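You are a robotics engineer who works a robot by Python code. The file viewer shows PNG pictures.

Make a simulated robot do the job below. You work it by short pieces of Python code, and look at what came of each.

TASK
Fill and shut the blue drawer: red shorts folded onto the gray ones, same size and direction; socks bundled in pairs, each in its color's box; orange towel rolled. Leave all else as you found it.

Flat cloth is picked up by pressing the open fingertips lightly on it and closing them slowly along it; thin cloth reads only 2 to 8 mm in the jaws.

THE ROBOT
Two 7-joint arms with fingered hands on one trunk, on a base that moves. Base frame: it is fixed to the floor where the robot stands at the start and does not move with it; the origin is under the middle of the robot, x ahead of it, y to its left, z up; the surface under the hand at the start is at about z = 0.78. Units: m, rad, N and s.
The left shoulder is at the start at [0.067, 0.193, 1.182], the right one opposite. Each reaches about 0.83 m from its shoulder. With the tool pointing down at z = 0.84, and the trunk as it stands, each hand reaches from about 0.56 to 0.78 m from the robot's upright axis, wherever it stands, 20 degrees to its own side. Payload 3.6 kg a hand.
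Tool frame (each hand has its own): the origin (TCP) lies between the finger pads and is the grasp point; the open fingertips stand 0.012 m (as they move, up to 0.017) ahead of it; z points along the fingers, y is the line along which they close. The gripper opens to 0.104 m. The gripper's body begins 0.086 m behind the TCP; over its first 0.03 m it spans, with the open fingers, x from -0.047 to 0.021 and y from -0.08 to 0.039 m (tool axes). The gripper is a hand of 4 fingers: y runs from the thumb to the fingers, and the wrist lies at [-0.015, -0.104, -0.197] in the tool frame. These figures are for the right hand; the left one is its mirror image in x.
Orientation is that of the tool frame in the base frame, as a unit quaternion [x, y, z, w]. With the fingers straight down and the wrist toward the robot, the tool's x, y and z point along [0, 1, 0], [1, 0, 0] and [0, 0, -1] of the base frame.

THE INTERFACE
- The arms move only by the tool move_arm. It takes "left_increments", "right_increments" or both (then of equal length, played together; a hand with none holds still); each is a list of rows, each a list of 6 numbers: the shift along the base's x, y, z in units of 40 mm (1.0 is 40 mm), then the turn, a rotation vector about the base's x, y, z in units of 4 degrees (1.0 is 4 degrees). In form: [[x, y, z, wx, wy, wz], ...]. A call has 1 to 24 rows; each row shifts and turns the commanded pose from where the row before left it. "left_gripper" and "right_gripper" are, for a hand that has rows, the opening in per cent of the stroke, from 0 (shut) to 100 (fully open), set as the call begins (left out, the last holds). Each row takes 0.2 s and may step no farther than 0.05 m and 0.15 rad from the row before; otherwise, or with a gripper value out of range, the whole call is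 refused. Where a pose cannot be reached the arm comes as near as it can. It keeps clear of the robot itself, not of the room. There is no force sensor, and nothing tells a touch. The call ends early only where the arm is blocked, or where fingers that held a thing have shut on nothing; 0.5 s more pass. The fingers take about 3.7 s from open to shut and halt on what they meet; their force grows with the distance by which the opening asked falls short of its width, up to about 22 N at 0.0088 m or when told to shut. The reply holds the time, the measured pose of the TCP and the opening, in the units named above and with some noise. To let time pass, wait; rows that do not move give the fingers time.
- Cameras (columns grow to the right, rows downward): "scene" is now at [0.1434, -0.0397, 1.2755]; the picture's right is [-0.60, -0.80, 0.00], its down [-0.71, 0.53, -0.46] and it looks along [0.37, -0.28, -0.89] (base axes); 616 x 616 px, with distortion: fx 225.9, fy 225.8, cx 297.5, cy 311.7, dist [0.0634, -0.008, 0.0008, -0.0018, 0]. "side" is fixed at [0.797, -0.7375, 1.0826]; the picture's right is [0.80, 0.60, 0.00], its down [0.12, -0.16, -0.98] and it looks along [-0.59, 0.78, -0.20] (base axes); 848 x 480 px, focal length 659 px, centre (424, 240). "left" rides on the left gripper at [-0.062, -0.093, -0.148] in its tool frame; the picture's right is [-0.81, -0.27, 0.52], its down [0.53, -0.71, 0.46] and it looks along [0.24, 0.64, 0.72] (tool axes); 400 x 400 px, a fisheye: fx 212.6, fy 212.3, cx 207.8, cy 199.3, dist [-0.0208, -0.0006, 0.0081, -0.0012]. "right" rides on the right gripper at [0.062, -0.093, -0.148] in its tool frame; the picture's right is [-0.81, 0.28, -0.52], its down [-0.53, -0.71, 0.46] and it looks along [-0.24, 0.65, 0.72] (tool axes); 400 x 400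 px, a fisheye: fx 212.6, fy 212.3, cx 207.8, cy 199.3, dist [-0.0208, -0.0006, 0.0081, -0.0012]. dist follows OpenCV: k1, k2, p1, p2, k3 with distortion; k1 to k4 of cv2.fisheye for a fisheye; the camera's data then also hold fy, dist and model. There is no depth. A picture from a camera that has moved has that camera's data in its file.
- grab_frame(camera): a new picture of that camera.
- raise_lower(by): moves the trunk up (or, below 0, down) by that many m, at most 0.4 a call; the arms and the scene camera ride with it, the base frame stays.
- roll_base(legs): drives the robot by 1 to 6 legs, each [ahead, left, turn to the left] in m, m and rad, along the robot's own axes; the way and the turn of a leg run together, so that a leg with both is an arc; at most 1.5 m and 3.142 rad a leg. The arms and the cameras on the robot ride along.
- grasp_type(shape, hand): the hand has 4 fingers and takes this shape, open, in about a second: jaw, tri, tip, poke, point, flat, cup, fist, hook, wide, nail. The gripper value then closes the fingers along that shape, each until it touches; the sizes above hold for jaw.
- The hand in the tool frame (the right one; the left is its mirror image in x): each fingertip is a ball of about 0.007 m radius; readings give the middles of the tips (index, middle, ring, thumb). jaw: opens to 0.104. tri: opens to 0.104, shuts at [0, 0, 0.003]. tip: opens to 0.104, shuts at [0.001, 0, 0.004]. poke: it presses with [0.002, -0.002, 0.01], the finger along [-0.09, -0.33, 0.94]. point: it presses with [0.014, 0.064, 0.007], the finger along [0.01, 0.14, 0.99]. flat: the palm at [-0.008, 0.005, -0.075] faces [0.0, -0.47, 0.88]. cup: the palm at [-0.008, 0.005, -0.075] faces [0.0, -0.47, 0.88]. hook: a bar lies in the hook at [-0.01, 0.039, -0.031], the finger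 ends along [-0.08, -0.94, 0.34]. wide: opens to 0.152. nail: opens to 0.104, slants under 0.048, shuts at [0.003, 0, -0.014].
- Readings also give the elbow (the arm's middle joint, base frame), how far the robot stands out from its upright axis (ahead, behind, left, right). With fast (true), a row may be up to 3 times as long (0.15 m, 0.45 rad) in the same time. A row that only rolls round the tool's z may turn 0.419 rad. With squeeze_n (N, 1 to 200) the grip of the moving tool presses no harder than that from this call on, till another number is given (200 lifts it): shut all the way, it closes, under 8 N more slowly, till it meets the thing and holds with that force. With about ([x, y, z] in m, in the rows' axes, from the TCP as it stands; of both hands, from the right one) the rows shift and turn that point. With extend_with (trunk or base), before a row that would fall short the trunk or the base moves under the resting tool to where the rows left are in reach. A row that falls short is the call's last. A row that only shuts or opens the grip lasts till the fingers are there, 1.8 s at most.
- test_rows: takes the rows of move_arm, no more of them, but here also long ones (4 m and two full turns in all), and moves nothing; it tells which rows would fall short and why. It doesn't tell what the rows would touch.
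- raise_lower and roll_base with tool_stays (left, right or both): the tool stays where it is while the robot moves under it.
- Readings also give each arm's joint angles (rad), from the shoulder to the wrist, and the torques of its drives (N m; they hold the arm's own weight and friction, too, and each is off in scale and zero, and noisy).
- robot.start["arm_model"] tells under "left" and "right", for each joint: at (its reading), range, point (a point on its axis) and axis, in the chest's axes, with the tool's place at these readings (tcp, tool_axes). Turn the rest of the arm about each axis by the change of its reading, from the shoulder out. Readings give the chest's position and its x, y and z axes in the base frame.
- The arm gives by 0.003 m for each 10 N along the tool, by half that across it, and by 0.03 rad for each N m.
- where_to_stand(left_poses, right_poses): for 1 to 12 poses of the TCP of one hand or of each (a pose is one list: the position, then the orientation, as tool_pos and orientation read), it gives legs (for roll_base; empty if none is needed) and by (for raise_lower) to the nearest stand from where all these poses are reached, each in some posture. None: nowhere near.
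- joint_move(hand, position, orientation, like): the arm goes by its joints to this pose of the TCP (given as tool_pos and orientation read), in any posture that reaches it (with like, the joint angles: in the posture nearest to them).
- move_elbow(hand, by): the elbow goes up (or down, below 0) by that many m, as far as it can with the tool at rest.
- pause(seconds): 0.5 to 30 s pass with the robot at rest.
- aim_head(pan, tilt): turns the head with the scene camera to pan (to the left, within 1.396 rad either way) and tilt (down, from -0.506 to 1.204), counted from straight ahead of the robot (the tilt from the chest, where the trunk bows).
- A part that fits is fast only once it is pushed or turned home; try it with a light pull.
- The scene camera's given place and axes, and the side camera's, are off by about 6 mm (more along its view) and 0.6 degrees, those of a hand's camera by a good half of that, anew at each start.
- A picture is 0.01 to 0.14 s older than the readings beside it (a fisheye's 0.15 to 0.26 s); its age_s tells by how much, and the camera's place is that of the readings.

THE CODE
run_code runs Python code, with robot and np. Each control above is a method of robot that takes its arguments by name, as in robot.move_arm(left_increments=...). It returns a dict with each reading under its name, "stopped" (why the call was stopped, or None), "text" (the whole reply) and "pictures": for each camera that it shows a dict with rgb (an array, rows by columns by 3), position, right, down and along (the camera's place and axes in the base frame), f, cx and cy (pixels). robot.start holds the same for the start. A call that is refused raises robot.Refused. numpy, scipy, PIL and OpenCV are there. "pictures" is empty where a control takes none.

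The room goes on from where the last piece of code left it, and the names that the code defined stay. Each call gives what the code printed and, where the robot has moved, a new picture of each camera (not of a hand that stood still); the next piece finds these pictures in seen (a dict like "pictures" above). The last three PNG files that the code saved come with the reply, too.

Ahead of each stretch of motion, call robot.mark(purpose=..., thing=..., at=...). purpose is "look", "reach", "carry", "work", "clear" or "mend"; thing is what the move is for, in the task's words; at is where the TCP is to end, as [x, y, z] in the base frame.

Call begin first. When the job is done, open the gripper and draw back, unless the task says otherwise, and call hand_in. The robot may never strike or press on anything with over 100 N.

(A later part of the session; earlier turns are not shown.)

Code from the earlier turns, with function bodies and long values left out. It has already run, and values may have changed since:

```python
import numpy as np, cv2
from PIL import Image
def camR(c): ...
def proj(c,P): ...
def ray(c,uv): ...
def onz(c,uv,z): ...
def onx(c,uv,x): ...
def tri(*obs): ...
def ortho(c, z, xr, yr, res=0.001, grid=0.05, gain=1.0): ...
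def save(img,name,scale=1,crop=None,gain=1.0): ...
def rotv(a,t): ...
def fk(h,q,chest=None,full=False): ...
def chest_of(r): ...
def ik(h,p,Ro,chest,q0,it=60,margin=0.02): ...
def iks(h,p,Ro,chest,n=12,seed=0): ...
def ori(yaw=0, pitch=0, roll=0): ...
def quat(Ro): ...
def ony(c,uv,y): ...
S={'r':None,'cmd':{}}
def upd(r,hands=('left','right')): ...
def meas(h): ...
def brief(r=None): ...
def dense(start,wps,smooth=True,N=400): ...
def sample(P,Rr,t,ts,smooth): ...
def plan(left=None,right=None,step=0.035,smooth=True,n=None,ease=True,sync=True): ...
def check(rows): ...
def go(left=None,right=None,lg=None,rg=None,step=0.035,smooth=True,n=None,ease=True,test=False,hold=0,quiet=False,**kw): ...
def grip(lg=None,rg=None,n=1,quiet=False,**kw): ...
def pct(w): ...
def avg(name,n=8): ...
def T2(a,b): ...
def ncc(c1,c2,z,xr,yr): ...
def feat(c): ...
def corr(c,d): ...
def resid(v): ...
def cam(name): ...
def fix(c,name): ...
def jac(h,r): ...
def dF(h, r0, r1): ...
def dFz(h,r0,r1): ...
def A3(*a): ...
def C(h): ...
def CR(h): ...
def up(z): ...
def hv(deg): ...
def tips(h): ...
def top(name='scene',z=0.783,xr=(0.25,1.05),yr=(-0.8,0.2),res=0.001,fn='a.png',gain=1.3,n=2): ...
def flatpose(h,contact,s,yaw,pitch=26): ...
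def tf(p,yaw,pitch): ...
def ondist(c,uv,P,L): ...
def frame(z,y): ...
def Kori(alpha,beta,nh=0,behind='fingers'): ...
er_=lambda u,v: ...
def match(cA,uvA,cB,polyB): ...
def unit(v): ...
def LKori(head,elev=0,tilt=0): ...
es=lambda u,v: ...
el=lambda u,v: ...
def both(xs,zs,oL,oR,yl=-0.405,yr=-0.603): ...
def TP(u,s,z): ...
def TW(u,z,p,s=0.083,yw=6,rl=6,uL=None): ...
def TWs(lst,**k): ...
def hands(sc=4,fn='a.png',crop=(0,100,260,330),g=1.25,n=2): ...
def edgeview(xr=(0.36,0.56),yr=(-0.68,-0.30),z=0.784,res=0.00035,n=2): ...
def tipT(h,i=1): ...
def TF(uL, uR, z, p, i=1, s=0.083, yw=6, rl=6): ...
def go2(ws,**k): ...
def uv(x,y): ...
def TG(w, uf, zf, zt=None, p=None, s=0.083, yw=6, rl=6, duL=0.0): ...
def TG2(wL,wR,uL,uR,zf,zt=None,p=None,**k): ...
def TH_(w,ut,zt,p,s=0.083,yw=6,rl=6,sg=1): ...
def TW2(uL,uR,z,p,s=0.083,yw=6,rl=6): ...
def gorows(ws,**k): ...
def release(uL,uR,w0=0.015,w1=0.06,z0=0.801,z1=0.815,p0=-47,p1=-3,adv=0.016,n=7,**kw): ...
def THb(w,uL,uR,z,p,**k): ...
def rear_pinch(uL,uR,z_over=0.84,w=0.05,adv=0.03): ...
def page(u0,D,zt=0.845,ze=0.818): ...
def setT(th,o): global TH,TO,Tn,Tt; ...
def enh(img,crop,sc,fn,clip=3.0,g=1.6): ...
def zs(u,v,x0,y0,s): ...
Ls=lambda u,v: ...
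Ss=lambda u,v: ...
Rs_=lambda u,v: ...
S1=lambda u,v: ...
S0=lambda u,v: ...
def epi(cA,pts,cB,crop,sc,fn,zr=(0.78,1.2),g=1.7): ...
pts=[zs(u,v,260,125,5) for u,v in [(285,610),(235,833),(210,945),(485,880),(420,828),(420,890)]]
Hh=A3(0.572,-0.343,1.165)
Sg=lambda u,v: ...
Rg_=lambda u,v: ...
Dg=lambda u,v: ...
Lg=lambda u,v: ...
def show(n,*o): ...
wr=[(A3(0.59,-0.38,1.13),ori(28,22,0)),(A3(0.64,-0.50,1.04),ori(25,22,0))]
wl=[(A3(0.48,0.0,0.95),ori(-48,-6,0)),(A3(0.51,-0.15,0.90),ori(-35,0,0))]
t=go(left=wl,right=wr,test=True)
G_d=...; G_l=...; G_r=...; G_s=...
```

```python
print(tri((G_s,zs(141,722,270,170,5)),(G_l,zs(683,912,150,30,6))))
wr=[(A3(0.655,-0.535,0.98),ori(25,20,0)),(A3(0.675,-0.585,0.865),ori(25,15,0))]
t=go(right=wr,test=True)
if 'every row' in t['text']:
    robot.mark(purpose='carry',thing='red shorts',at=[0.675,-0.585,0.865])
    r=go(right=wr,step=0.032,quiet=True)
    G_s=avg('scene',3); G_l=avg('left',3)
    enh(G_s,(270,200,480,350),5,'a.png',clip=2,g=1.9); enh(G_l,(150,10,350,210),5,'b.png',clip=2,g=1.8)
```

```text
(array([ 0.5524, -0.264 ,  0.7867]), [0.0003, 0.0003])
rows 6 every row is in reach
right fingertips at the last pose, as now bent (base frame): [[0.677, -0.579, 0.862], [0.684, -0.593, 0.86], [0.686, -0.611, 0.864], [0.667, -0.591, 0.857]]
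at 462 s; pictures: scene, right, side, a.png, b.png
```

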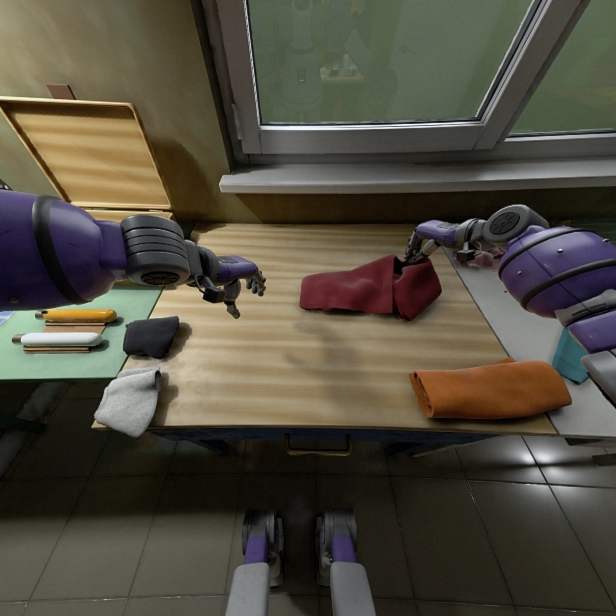

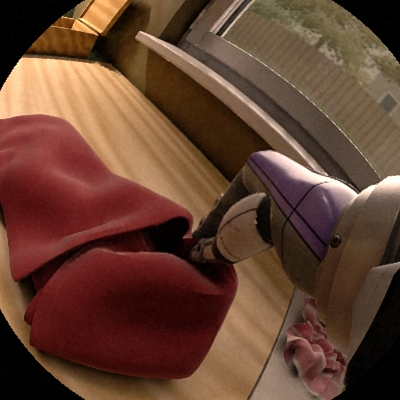

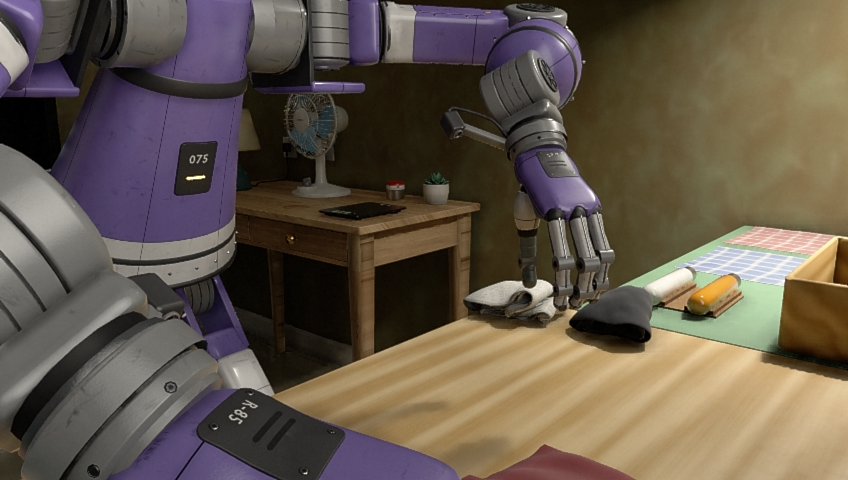

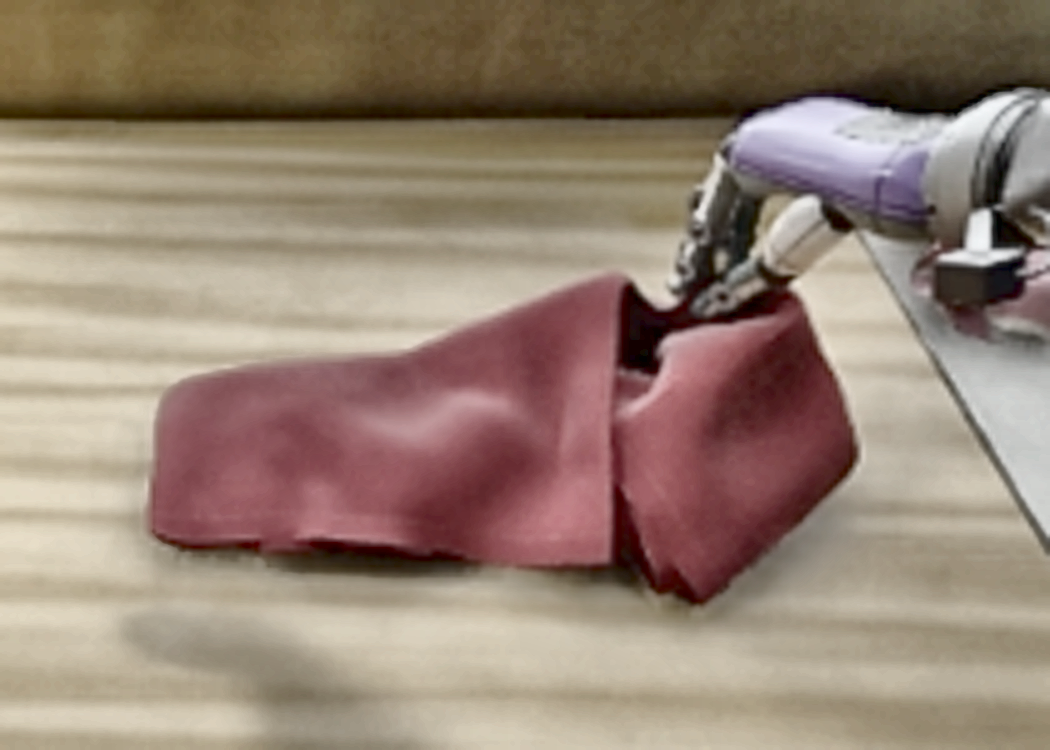

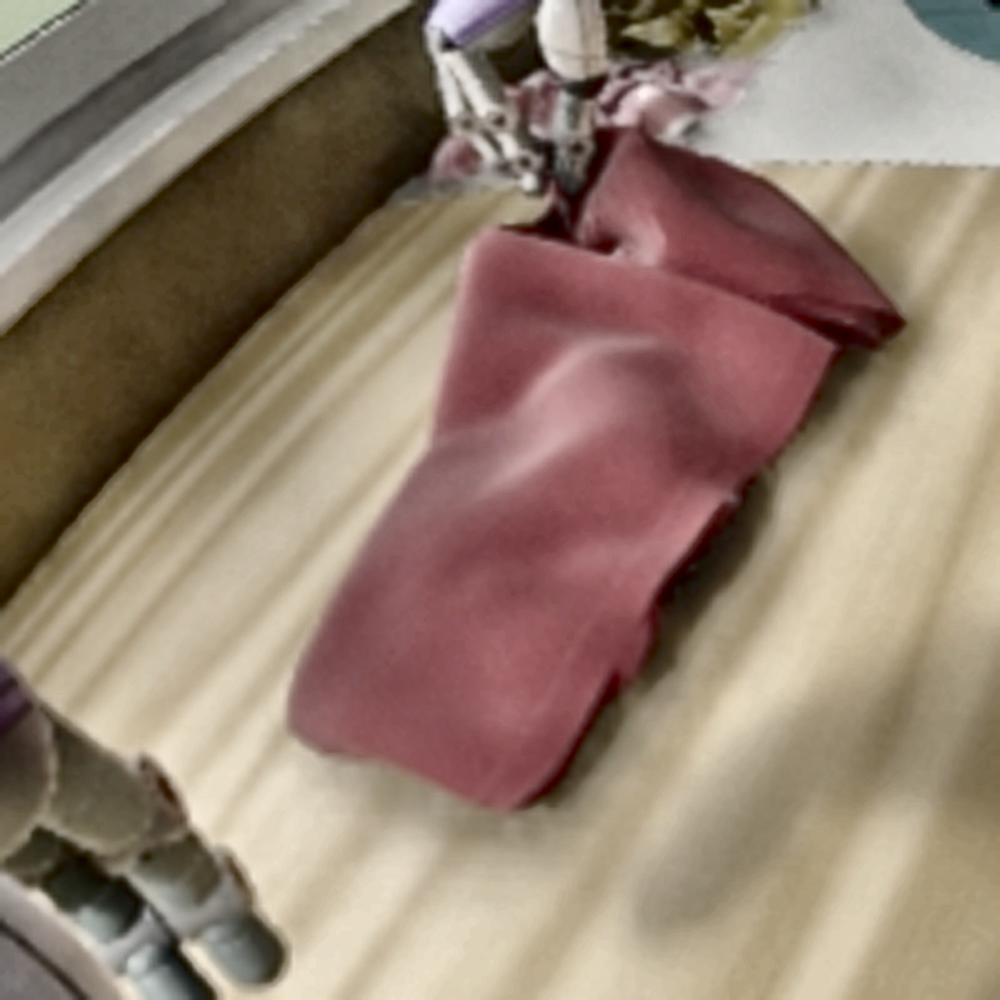

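```python
a=ortho(G_l,0.788,(0.50,0.72),(-0.42,-0.20),0.0004,grid=0.02,gain=1.7); b=ortho(G_s,0.788,(0.50,0.72),(-0.42,-0.20),0.0004,grid=0.02,gain=1.7); save(np.hstack([a,b]),'a.png')
wl=[(A3(0.505,-0.10,0.91),ori(-40,0,0)),(A3(0.50,-0.04,0.92),ori(-42,0,0)),(A3(0.50,-0.02,0.92),ori(-45,0,0)),(A3(0.50,-0.02,0.92),ori(-45,0,0))]
for yw in (-45,-60,-75):
    wr=[(A3(0.665,-0.57,0.92),ori(20,12,0)),(A3(0.62,-0.42,0.93),ori(-15,8,0)),(A3(0.585,-0.29,0.85),ori(yw,4,0)),(A3(0.585,-0.285,0.795),ori(yw,3.5,0))]
    t=go(left=wl,right=wr,test=True)
```

```text
rows 14 every row is in reach
left fingertips at the last pose, as now bent (base frame): [[0.522, -0.051, 0.916], [0.534, -0.039, 0.916], [0.547, -0.028, 0.92], [0.473, 0.006, 0.917]]
right fingertips at the last pose, as now bent (base frame): [[0.591, -0.285, 0.79], [0.58, -0.296, 0.789], [0.564, -0.304, 0.795], [0.576, -0.279, 0.789]]
rows 16 every row is in reach
left fingertips at the last pose, as now bent (base frame): [[0.522, -0.051, 0.916], [0.534, -0.039, 0.916], [0.547, -0.027, 0.921], [0.473, 0.006, 0.917]]
right fingertips at the last pose, as now bent (base frame): [[0.59, -0.286, 0.79], [0.577, -0.294, 0.789], [0.56, -0.298, 0.795], [0.578, -0.276, 0.789]]
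rows 18 every row is in reach
left fingertips at the last pose, as now bent (base frame): [[0.522, -0.051, 0.916], [0.534, -0.039, 0.916], [0.547, -0.027, 0.921], [0.473, 0.006, 0.917]]
right fingertips at the last pose, as now bent (base frame): [[0.59, -0.288, 0.79], [0.575, -0.292, 0.789], [0.558, -0.291, 0.794], [0.58, -0.275, 0.789]]
at 462 s; pictures: scene, side, a.png
```

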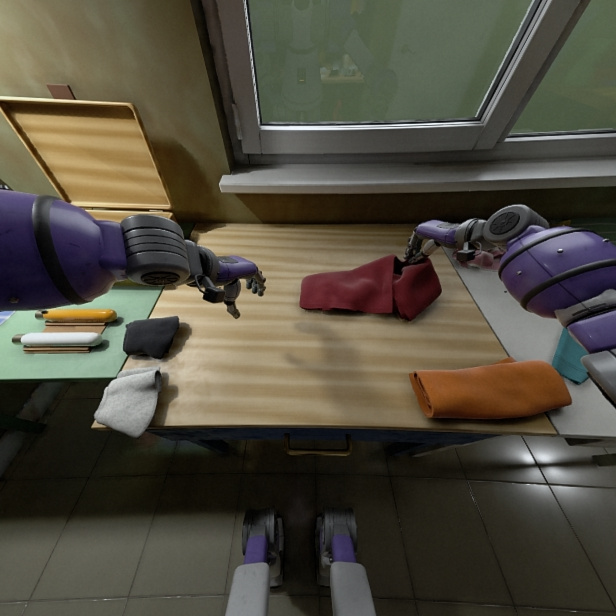

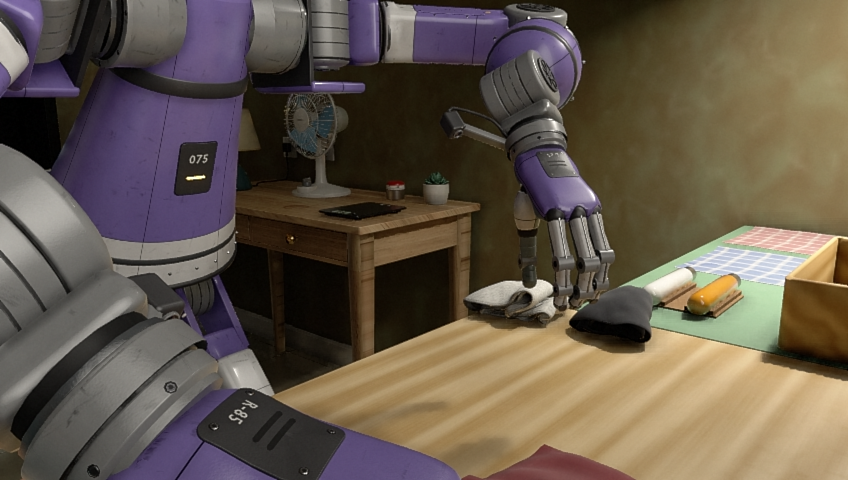

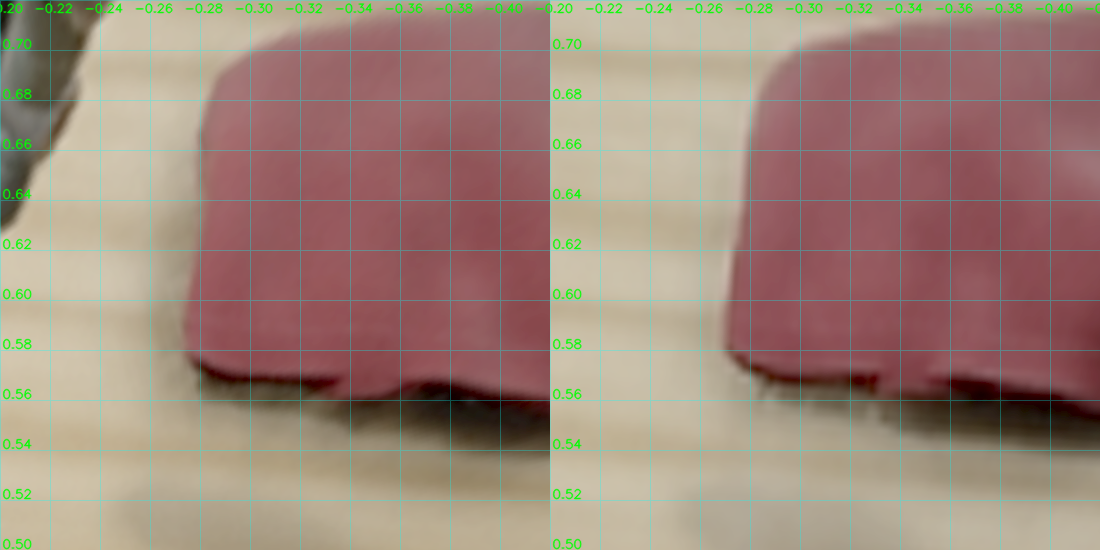

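```python
robot.mark(purpose='reach',thing='red shorts',at=[0.595,-0.29,0.794])
r=go(right=[(C('right')+A3(0,0,0.004),CR('right'))],n=2,rg=pct(0.05),quiet=True)
Rg=ori(-70,3.5,0); Pg=A3(0.595,-0.290,0.7935)
wr=[(A3(0.668,-0.575,0.925),ori(20,12,0)),(A3(0.63,-0.44,0.935),ori(-15,8,0)),(Pg+A3(0.003,-0.015,0.085),ori(-60,4,0)),(Pg+up(0.04),Rg)]
r=go(left=wl,right=wr,step=0.045)
cl=avg('left',3); cr=avg('right',3); c=avg('scene',3)
a=ortho(cl,0.788,(0.50,0.72),(-0.42,-0.20),0.0004,grid=0.02,gain=1.7); b=ortho(cr,0.788,(0.50,0.72),(-0.42,-0.20),0.0004,grid=0.02,gain=1.7); save(np.hstack([a,b]),'a.png')
enh(cr,(100,130,330,360),4.5,'b.png',clip=1.5); print(tips('right'))
```

```text
t=466.0 stopped=None base=[0.0156, -0.2396, -0.052] chest=[0.065, -0.2401, 1.1908]
   left [0.5, -0.0205, 0.9198] [0.923, 0.384, 0.002, -0.001] w 0.0602 q [2.175, 1.3, -1.941, 2.028, 1.491, -0.691, -0.003] tq [10.43, -1.25, 7.49, 0.87, 0.0, 0.66, 0.17]
   right [0.5943, -0.2899, 0.8339] [0.985, 0.172, 0.006, 0.032] w 0.0496 q [1.496, -0.066, -1.171, 1.021, 0.248, -1.96, 1.991] tq [17.61, -1.68, 4.54, 3.46, -0.58, -0.2, -0.05]
[[ 0.6111 -0.318   0.8321]
 [ 0.5948 -0.3234  0.8319]
 [ 0.5802 -0.3298  0.8362]
 [ 0.5833 -0.2597  0.8296]]
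at 466 s; pictures: scene, right, left, side, a.png, b.png
```

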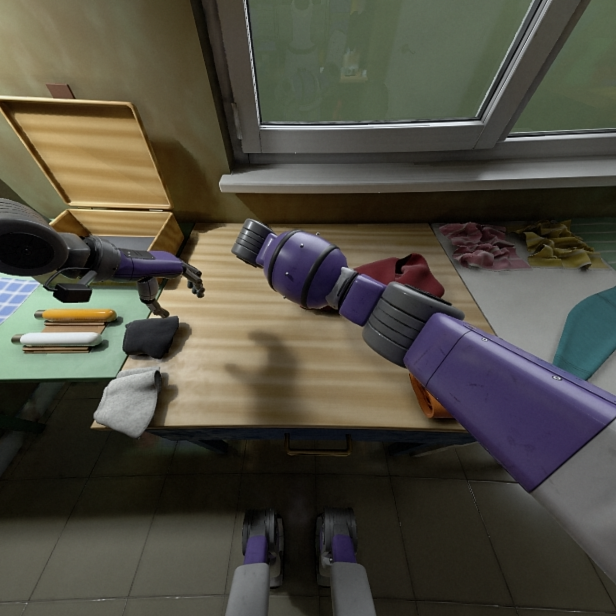

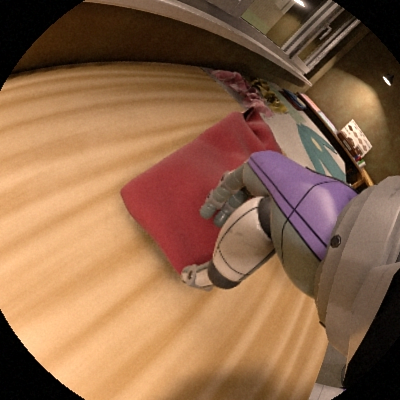

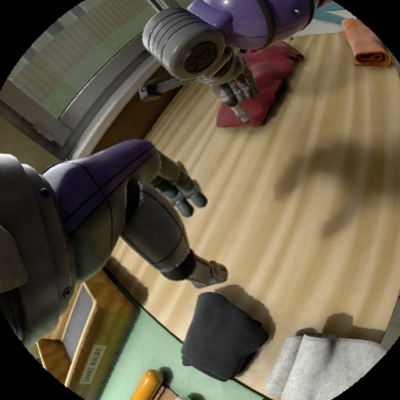

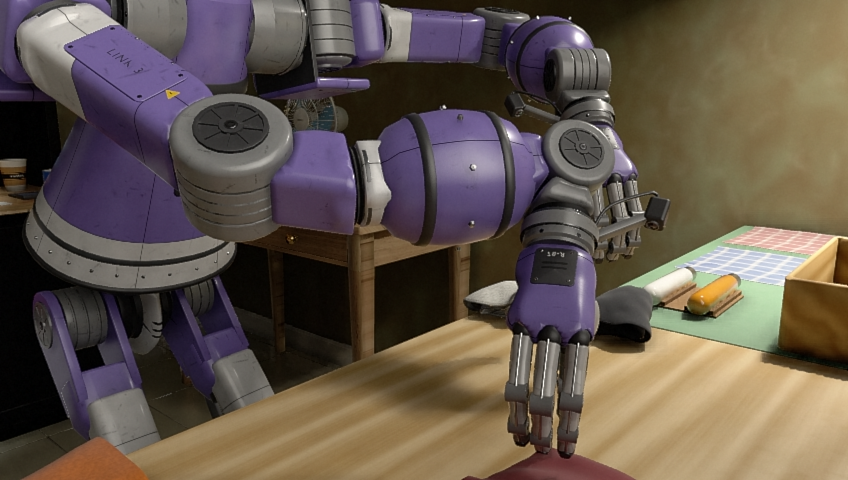

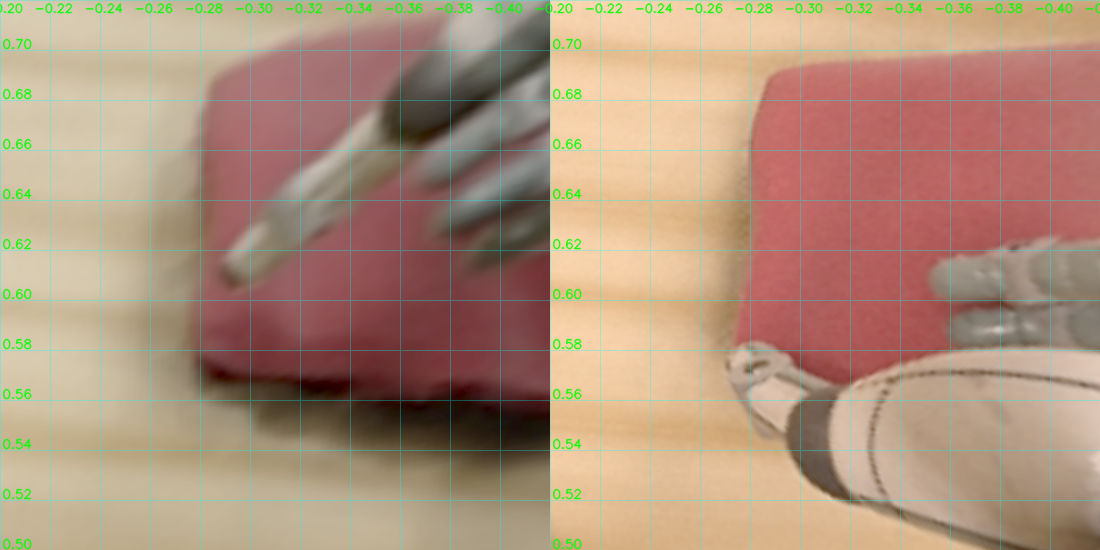

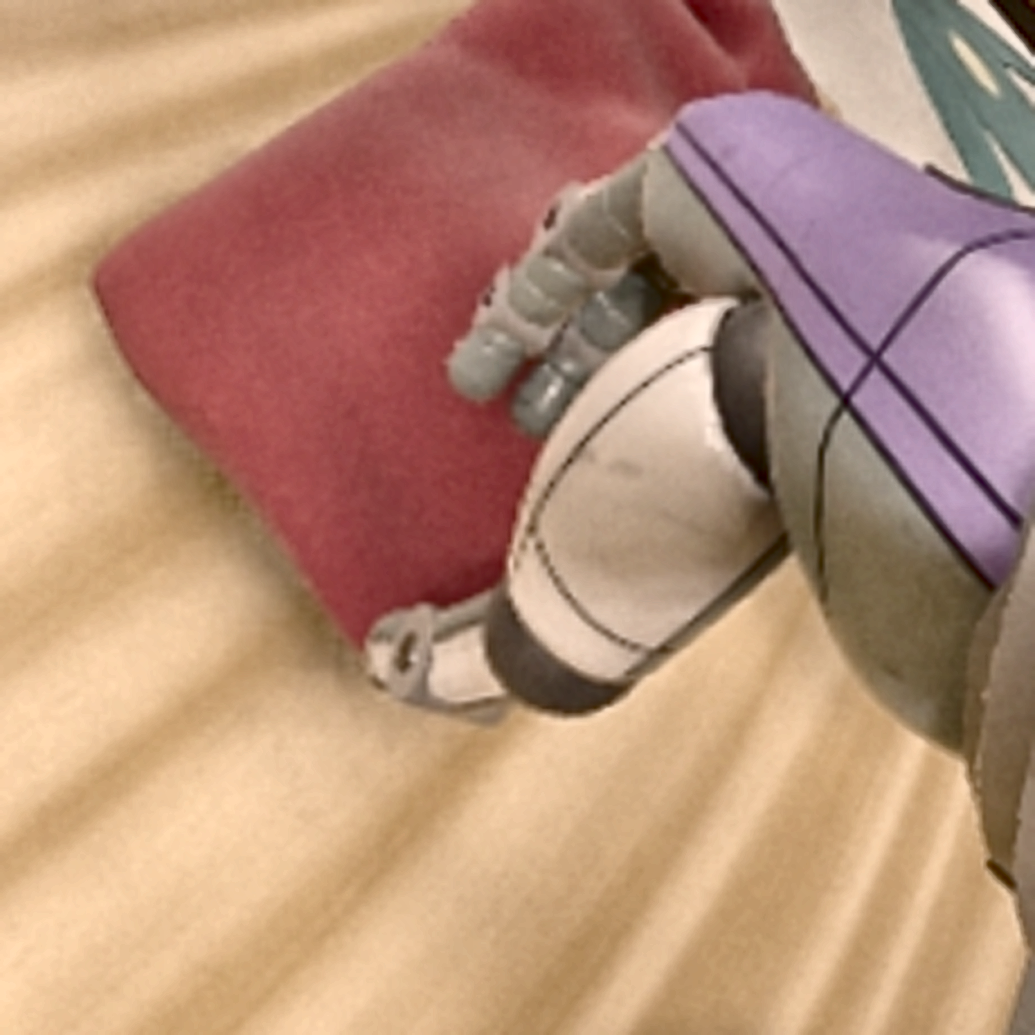

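```python
r0=S['r']
r=go(right=[(A3(0.601,-0.292,0.7945),ori(-70,5,0))],step=0.016,quiet=True); print(dFz('right',r0,r),tips('right'))
r=grip(rg=0,squeeze_n=14,quiet=True); print(r['right_width'],tips('right'))
cr=avg('right',3); enh(cr,(100,130,330,360),4.5,'b.png',clip=1.5)
```

```text
0.7 [[ 0.6184 -0.32    0.7938]
 [ 0.6021 -0.3255  0.7937]
 [ 0.5874 -0.3318  0.798 ]
 [ 0.5905 -0.262   0.7901]]
0.0 [[ 0.6069 -0.296   0.7902]
 [ 0.5917 -0.2987  0.7908]
 [ 0.5755 -0.302   0.7943]
 [ 0.5981 -0.2827  0.7904]]
at 470 s; pictures: scene, right, side, b.png
```

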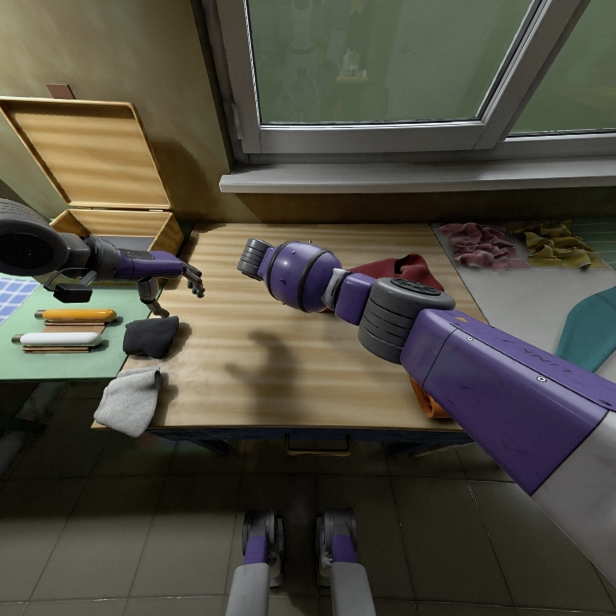

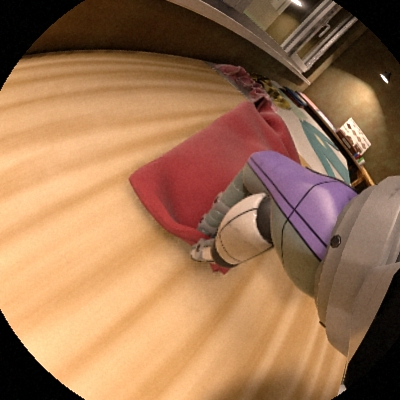

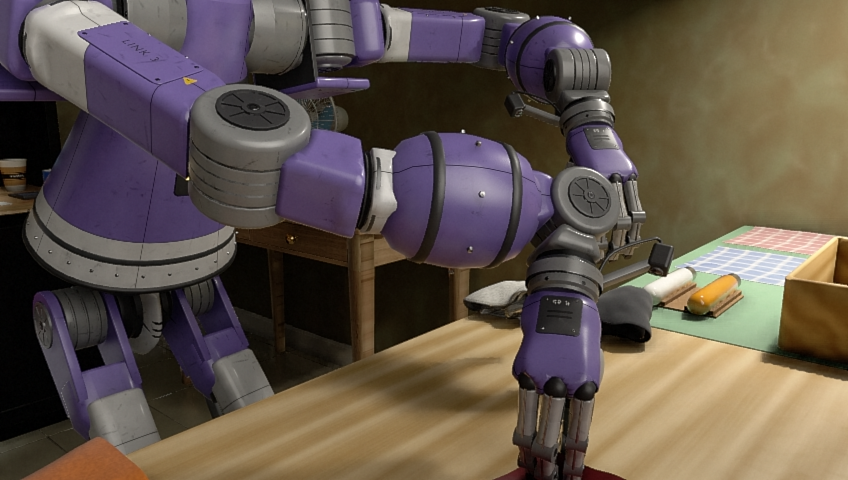

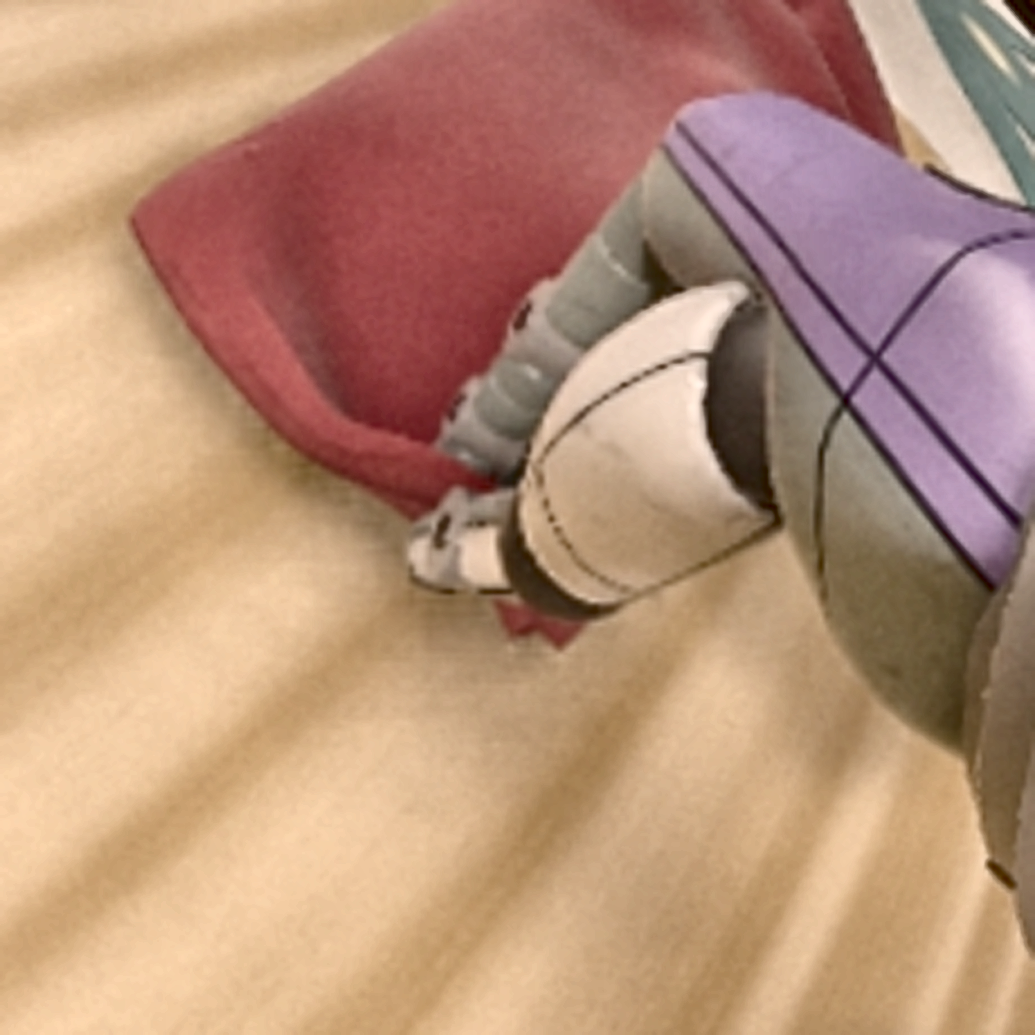

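```python
wr=[(A3(0.60,-0.30,0.86),ori(-65,5,0)),(A3(0.60,-0.36,1.02),ori(-35,12,0)),(A3(0.59,-0.41,1.18),ori(-5,22,0)),(A3(0.58,-0.42,1.32),ori(10,32,0))]
t=go(right=wr,test=True)
if 'every row' in t['text']:
    robot.mark(purpose='work',thing='red shorts',at=[0.58,-0.42,1.32])
    r=go(right=wr,step=0.035); 
    c=avg('scene',2); enh(c,(230,30,480,350),3.3,'a.png',clip=2,g=1.9)
```

```text
rows 16 every row is in reach
right fingertips at the last pose, as now bent (base frame): [[0.586, -0.415, 1.318], [0.587, -0.433, 1.317], [0.584, -0.447, 1.32], [0.574, -0.422, 1.311]]
t=473.6 stopped=None base=[0.0156, -0.2395, -0.052] chest=[0.065, -0.2401, 1.1917]
   left [0.5002, -0.0203, 0.9195] [0.923, 0.384, 0.002, -0.001] w 0.0602 q [2.171, 1.299, -1.943, 2.026, 1.491, -0.688, -0.003] tq [10.21, -1.64, 7.59, 1.17, -0.05, 0.57, 0.21]
   right [0.5802, -0.4203, 1.3202] [0.619, 0.736, 0.209, 0.178] w 0.0 q [2.288, 0.852, -1.023, 1.855, 1.096, -1.361, 0.749] tq [14.68, -0.36, 6.92, -1.43, -0.77, 1.08, 0.13]
at 474 s; pictures: scene, right, side, a.png
```

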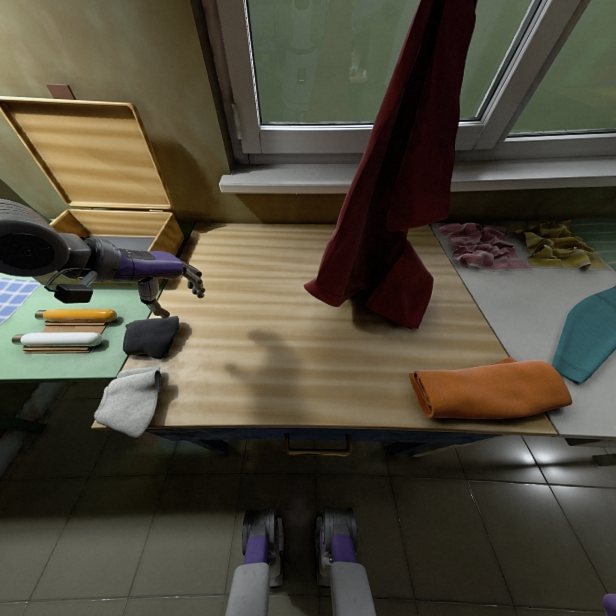

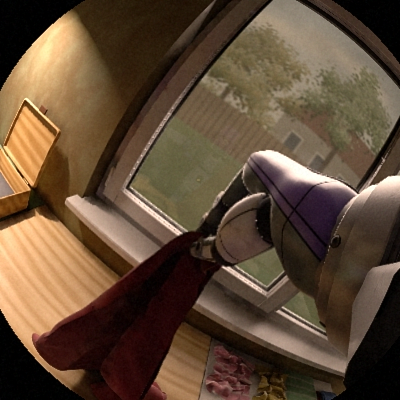

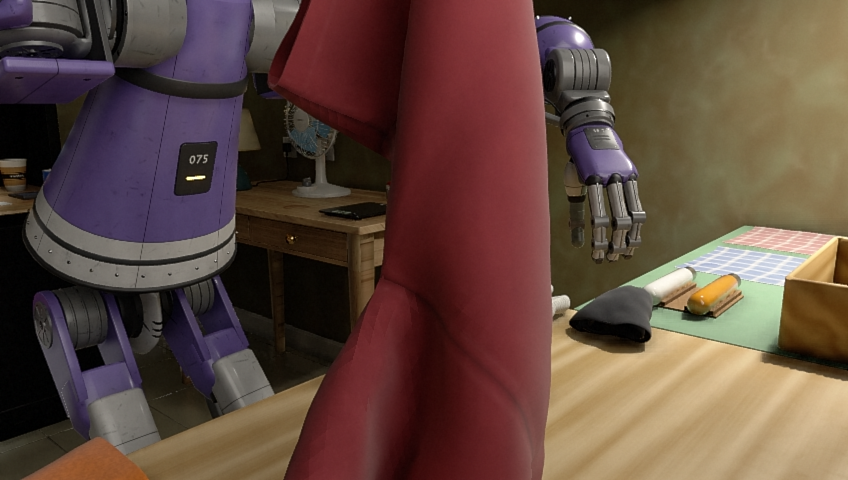

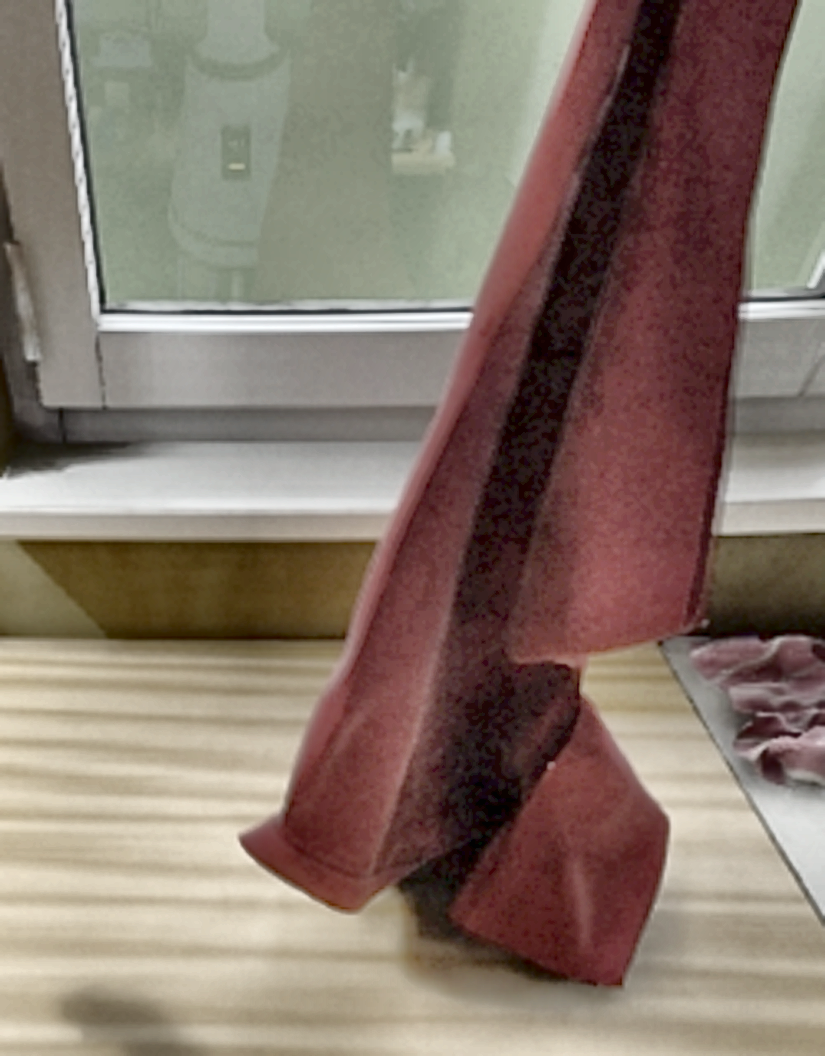

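```python
G_s=avg('scene',4); G_l=avg('left',4); G_r=avg('right',4)
enh(G_s,(290,220,400,330),9,'a.png',clip=2,g=1.9); enh(G_l,(130,0,330,150),5.5,'b.png',clip=2,g=1.8); enh(G_r,(20,280,170,400),7,'c.png',clip=2,g=2)
```

```text
at 478 s; pictures: a.png, b.png, c.png
```

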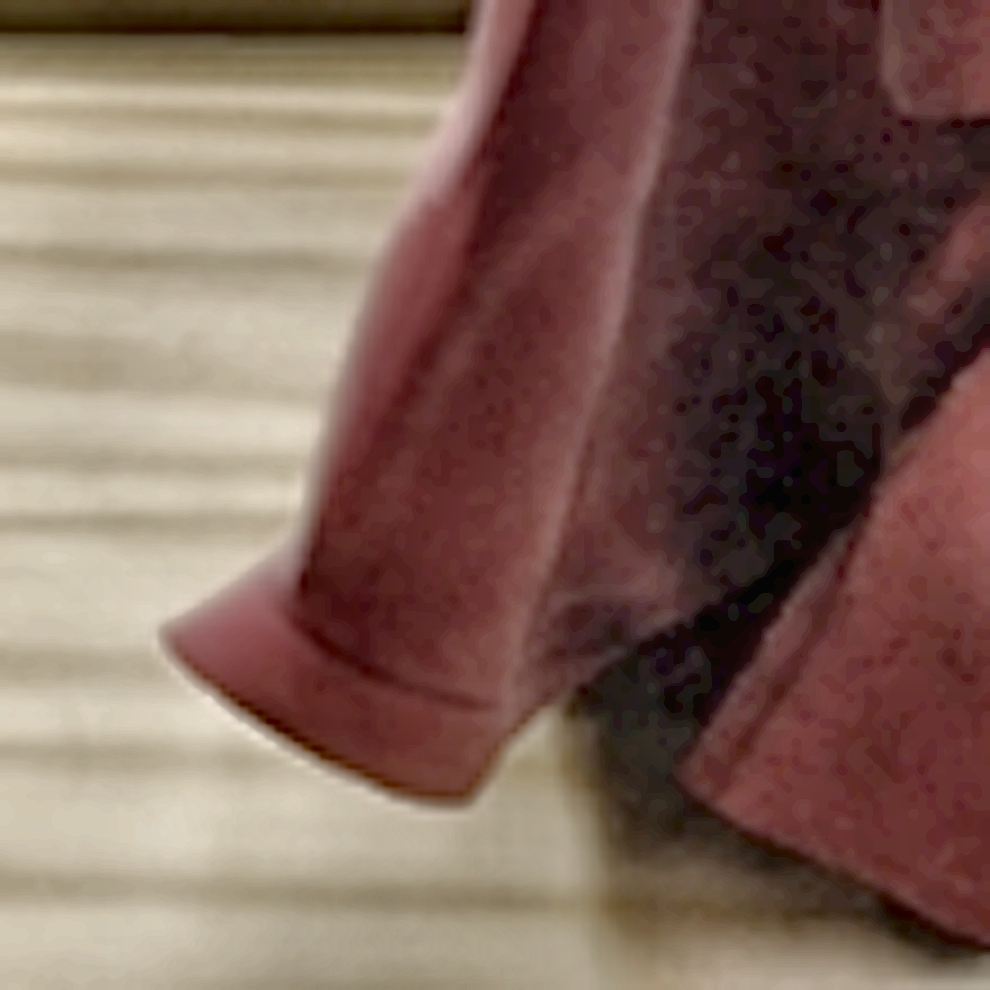

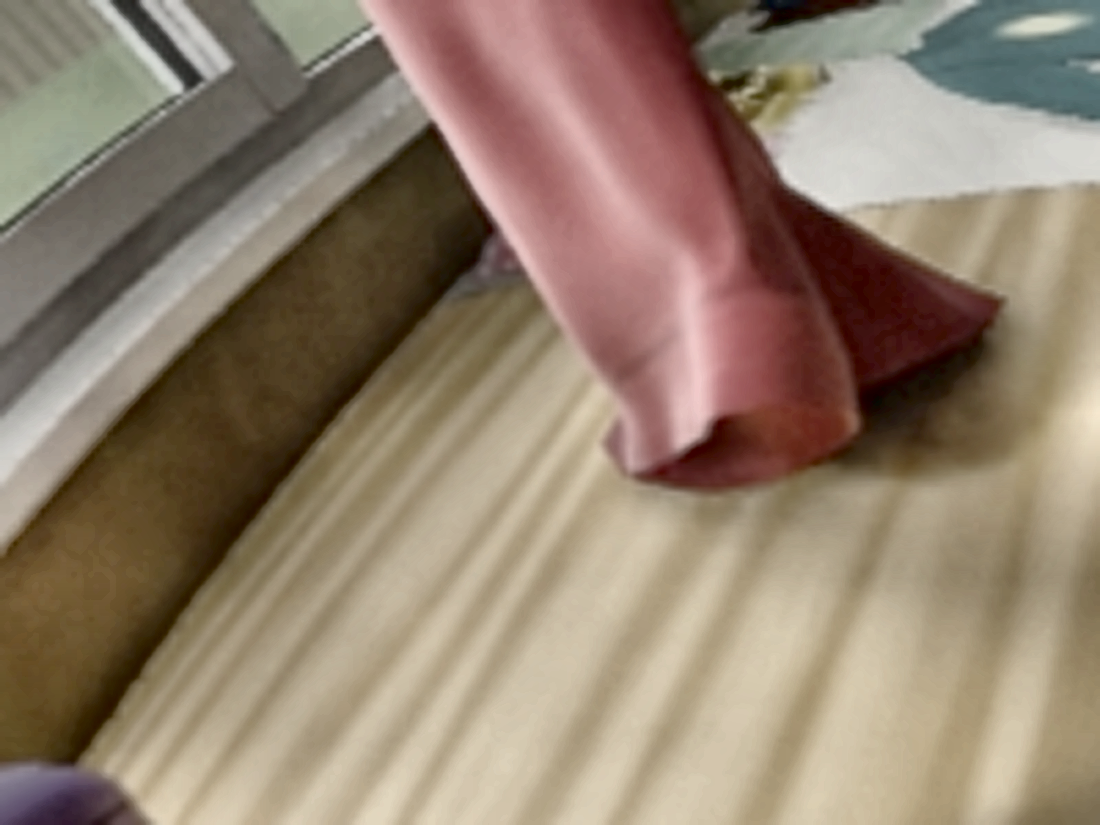

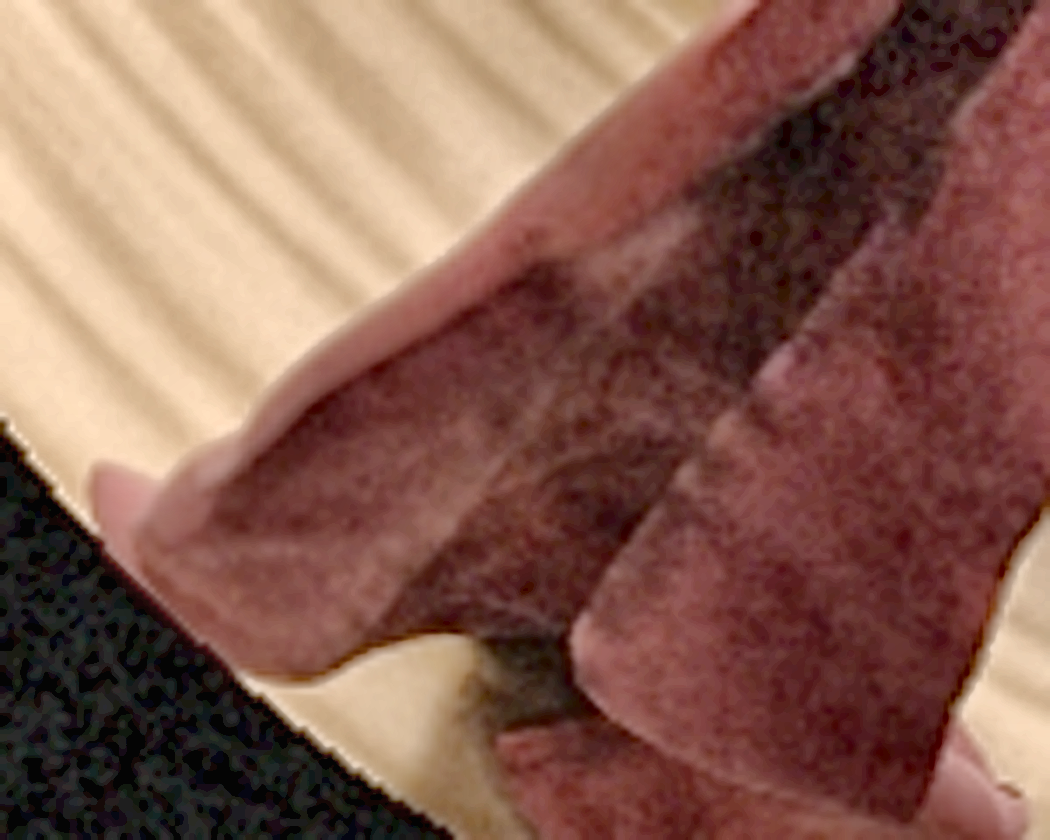

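```python
Sg=lambda u,v:(G_s,zs(u,v,290,220,9)); Lg=lambda u,v:(G_l,zs(u,v,130,0,5.5)); Rg_=lambda u,v:(G_r,zs(u,v,20,280,7))
print('corner',tri(Sg(160,635),Lg(712,418),Rg_(98,463)),tri(Sg(160,635),Lg(712,418)))
poly=[zs(u,v,290,220,9) for u,v in [(160,635),(298,545),(330,420),(380,260),(460,100),(480,0)]]
for p in [(706,370),(698,315),(690,260),(640,200),(580,100)]: print(p,match(G_l,zs(*p,130,0,5.5),G_s,poly))
poly=[zs(u,v,290,220,9) for u,v in [(160,635),(230,705),(330,765),(420,800),(470,800),(560,700)]]
for p in [(740,410),(780,404),(820,410),(855,425)]: print('near rim',p,match(G_l,zs(*p,130,0,5.5),G_s,poly))
print(onz(G_l,zs(635,472,130,0,5.5),0.88),onz(G_l,zs(635,472,130,0,5.5),0.85))
```

```text
corner (array([ 0.5348, -0.289 ,  0.8971]), [0.0053, 0.0012, 0.0057]) (array([ 0.5351, -0.2852,  0.8994]), [0.0021, 0.0021])
(706, 370) (array([ 0.5299, -0.289 ,  0.9128]), [0.0001, 0.0001])
(698, 315) (array([ 0.531 , -0.3039,  0.9248]), [0.0001, 0.0001])
(690, 260) (array([ 0.5309, -0.317 ,  0.9383]), [0.0001, 0.0001])
(640, 200) (array([ 0.5379, -0.3214,  0.9604]), [0.0001, 0.0001])
(580, 100) (array([ 0.5405, -0.3268,  0.9959]), [0.0001, 0.0001])
near rim (740, 410) (array([ 0.5287, -0.2954,  0.8935]), [0.0001, 0.0001])
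near rim (780, 404) (array([ 0.5203, -0.3068,  0.8869]), [0.0001, 0.0001])
near rim (820, 410) (array([ 0.5167, -0.3275,  0.8709]), [0.0001, 0.0001])
near rim (855, 425) (array([ 0.5187, -0.3565,  0.8469]), [0.0017, 0.0017])
[ 0.57024713 -0.28977677  0.88      ] [ 0.60025108 -0.33784751  0.85      ]
at 478 s; pictures: none, as the robot has not moved
```

```python
zt=unit(A3(0.27,-0.72,-0.64)); Rg=frame(zt,A3(0.95,0.25,0.14))
Pg=A3(0.535,-0.287,0.898)+0.026*A3(0,-0.6,0.8)+0.028*zt
print(Pg,Rg.round(2))
wl=[(A3(0.505,-0.13,0.965),ori(-15,5,-22)),(Pg-0.085*zt,Rg),(Pg-0.05*zt,Rg)]
t=go(left=wl+[(Pg,Rg)],test=True)
if 'every row' in t['text']:
    robot.mark(purpose='reach',thing='red shorts',at=list(map(float,Pg)))
    r=go(left=wl,step=0.04,lg=pct(0.068))
    cl=avg('left',3); c=avg('scene',3)
    enh(cl,(130,120,330,340),4.5,'a.png',clip=1.5); enh(c,(250,200,400,330),7,'b.png',clip=2,g=1.9); print(tips('left'))
```

```text
[ 0.5425566  -0.32275093  0.90088806] [[-0.06  0.96  0.27]
 [ 0.65  0.24 -0.72]
 [-0.76  0.13 -0.64]]
rows 14 every row is in reach
left fingertips at the last pose, as now bent (base frame): [[0.58, -0.321, 0.908], [0.579, -0.31, 0.895], [0.578, -0.296, 0.885], [0.507, -0.335, 0.894]]
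t=483.9 stopped=None base=[0.0155, -0.2395, -0.052] chest=[0.0648, -0.2401, 1.1921]
   left [0.5291, -0.2873, 0.932] [0.578, 0.697, -0.21, 0.369] w 0.0678 q [1.569, 0.714, -1.583, 2.143, 0.003, -1.03, 2.372] tq [12.77, 1.62, 6.95, 3.62, -0.84, 0.05, 0.1]
   right [0.5802, -0.4202, 1.3198] [0.619, 0.736, 0.209, 0.178] w 0.0 q [2.286, 0.853, -1.023, 1.859, 1.094, -1.361, 0.752] tq [15.11, -0.52, 7.31, -1.65, -0.7, 1.05, 0.1]
[[ 0.5696 -0.283   0.9396]
 [ 0.568  -0.2732  0.9266]
 [ 0.5676 -0.2591  0.9163]
 [ 0.489  -0.3002  0.924 ]]
at 484 s; pictures: scene, left, side, a.png, b.png
```

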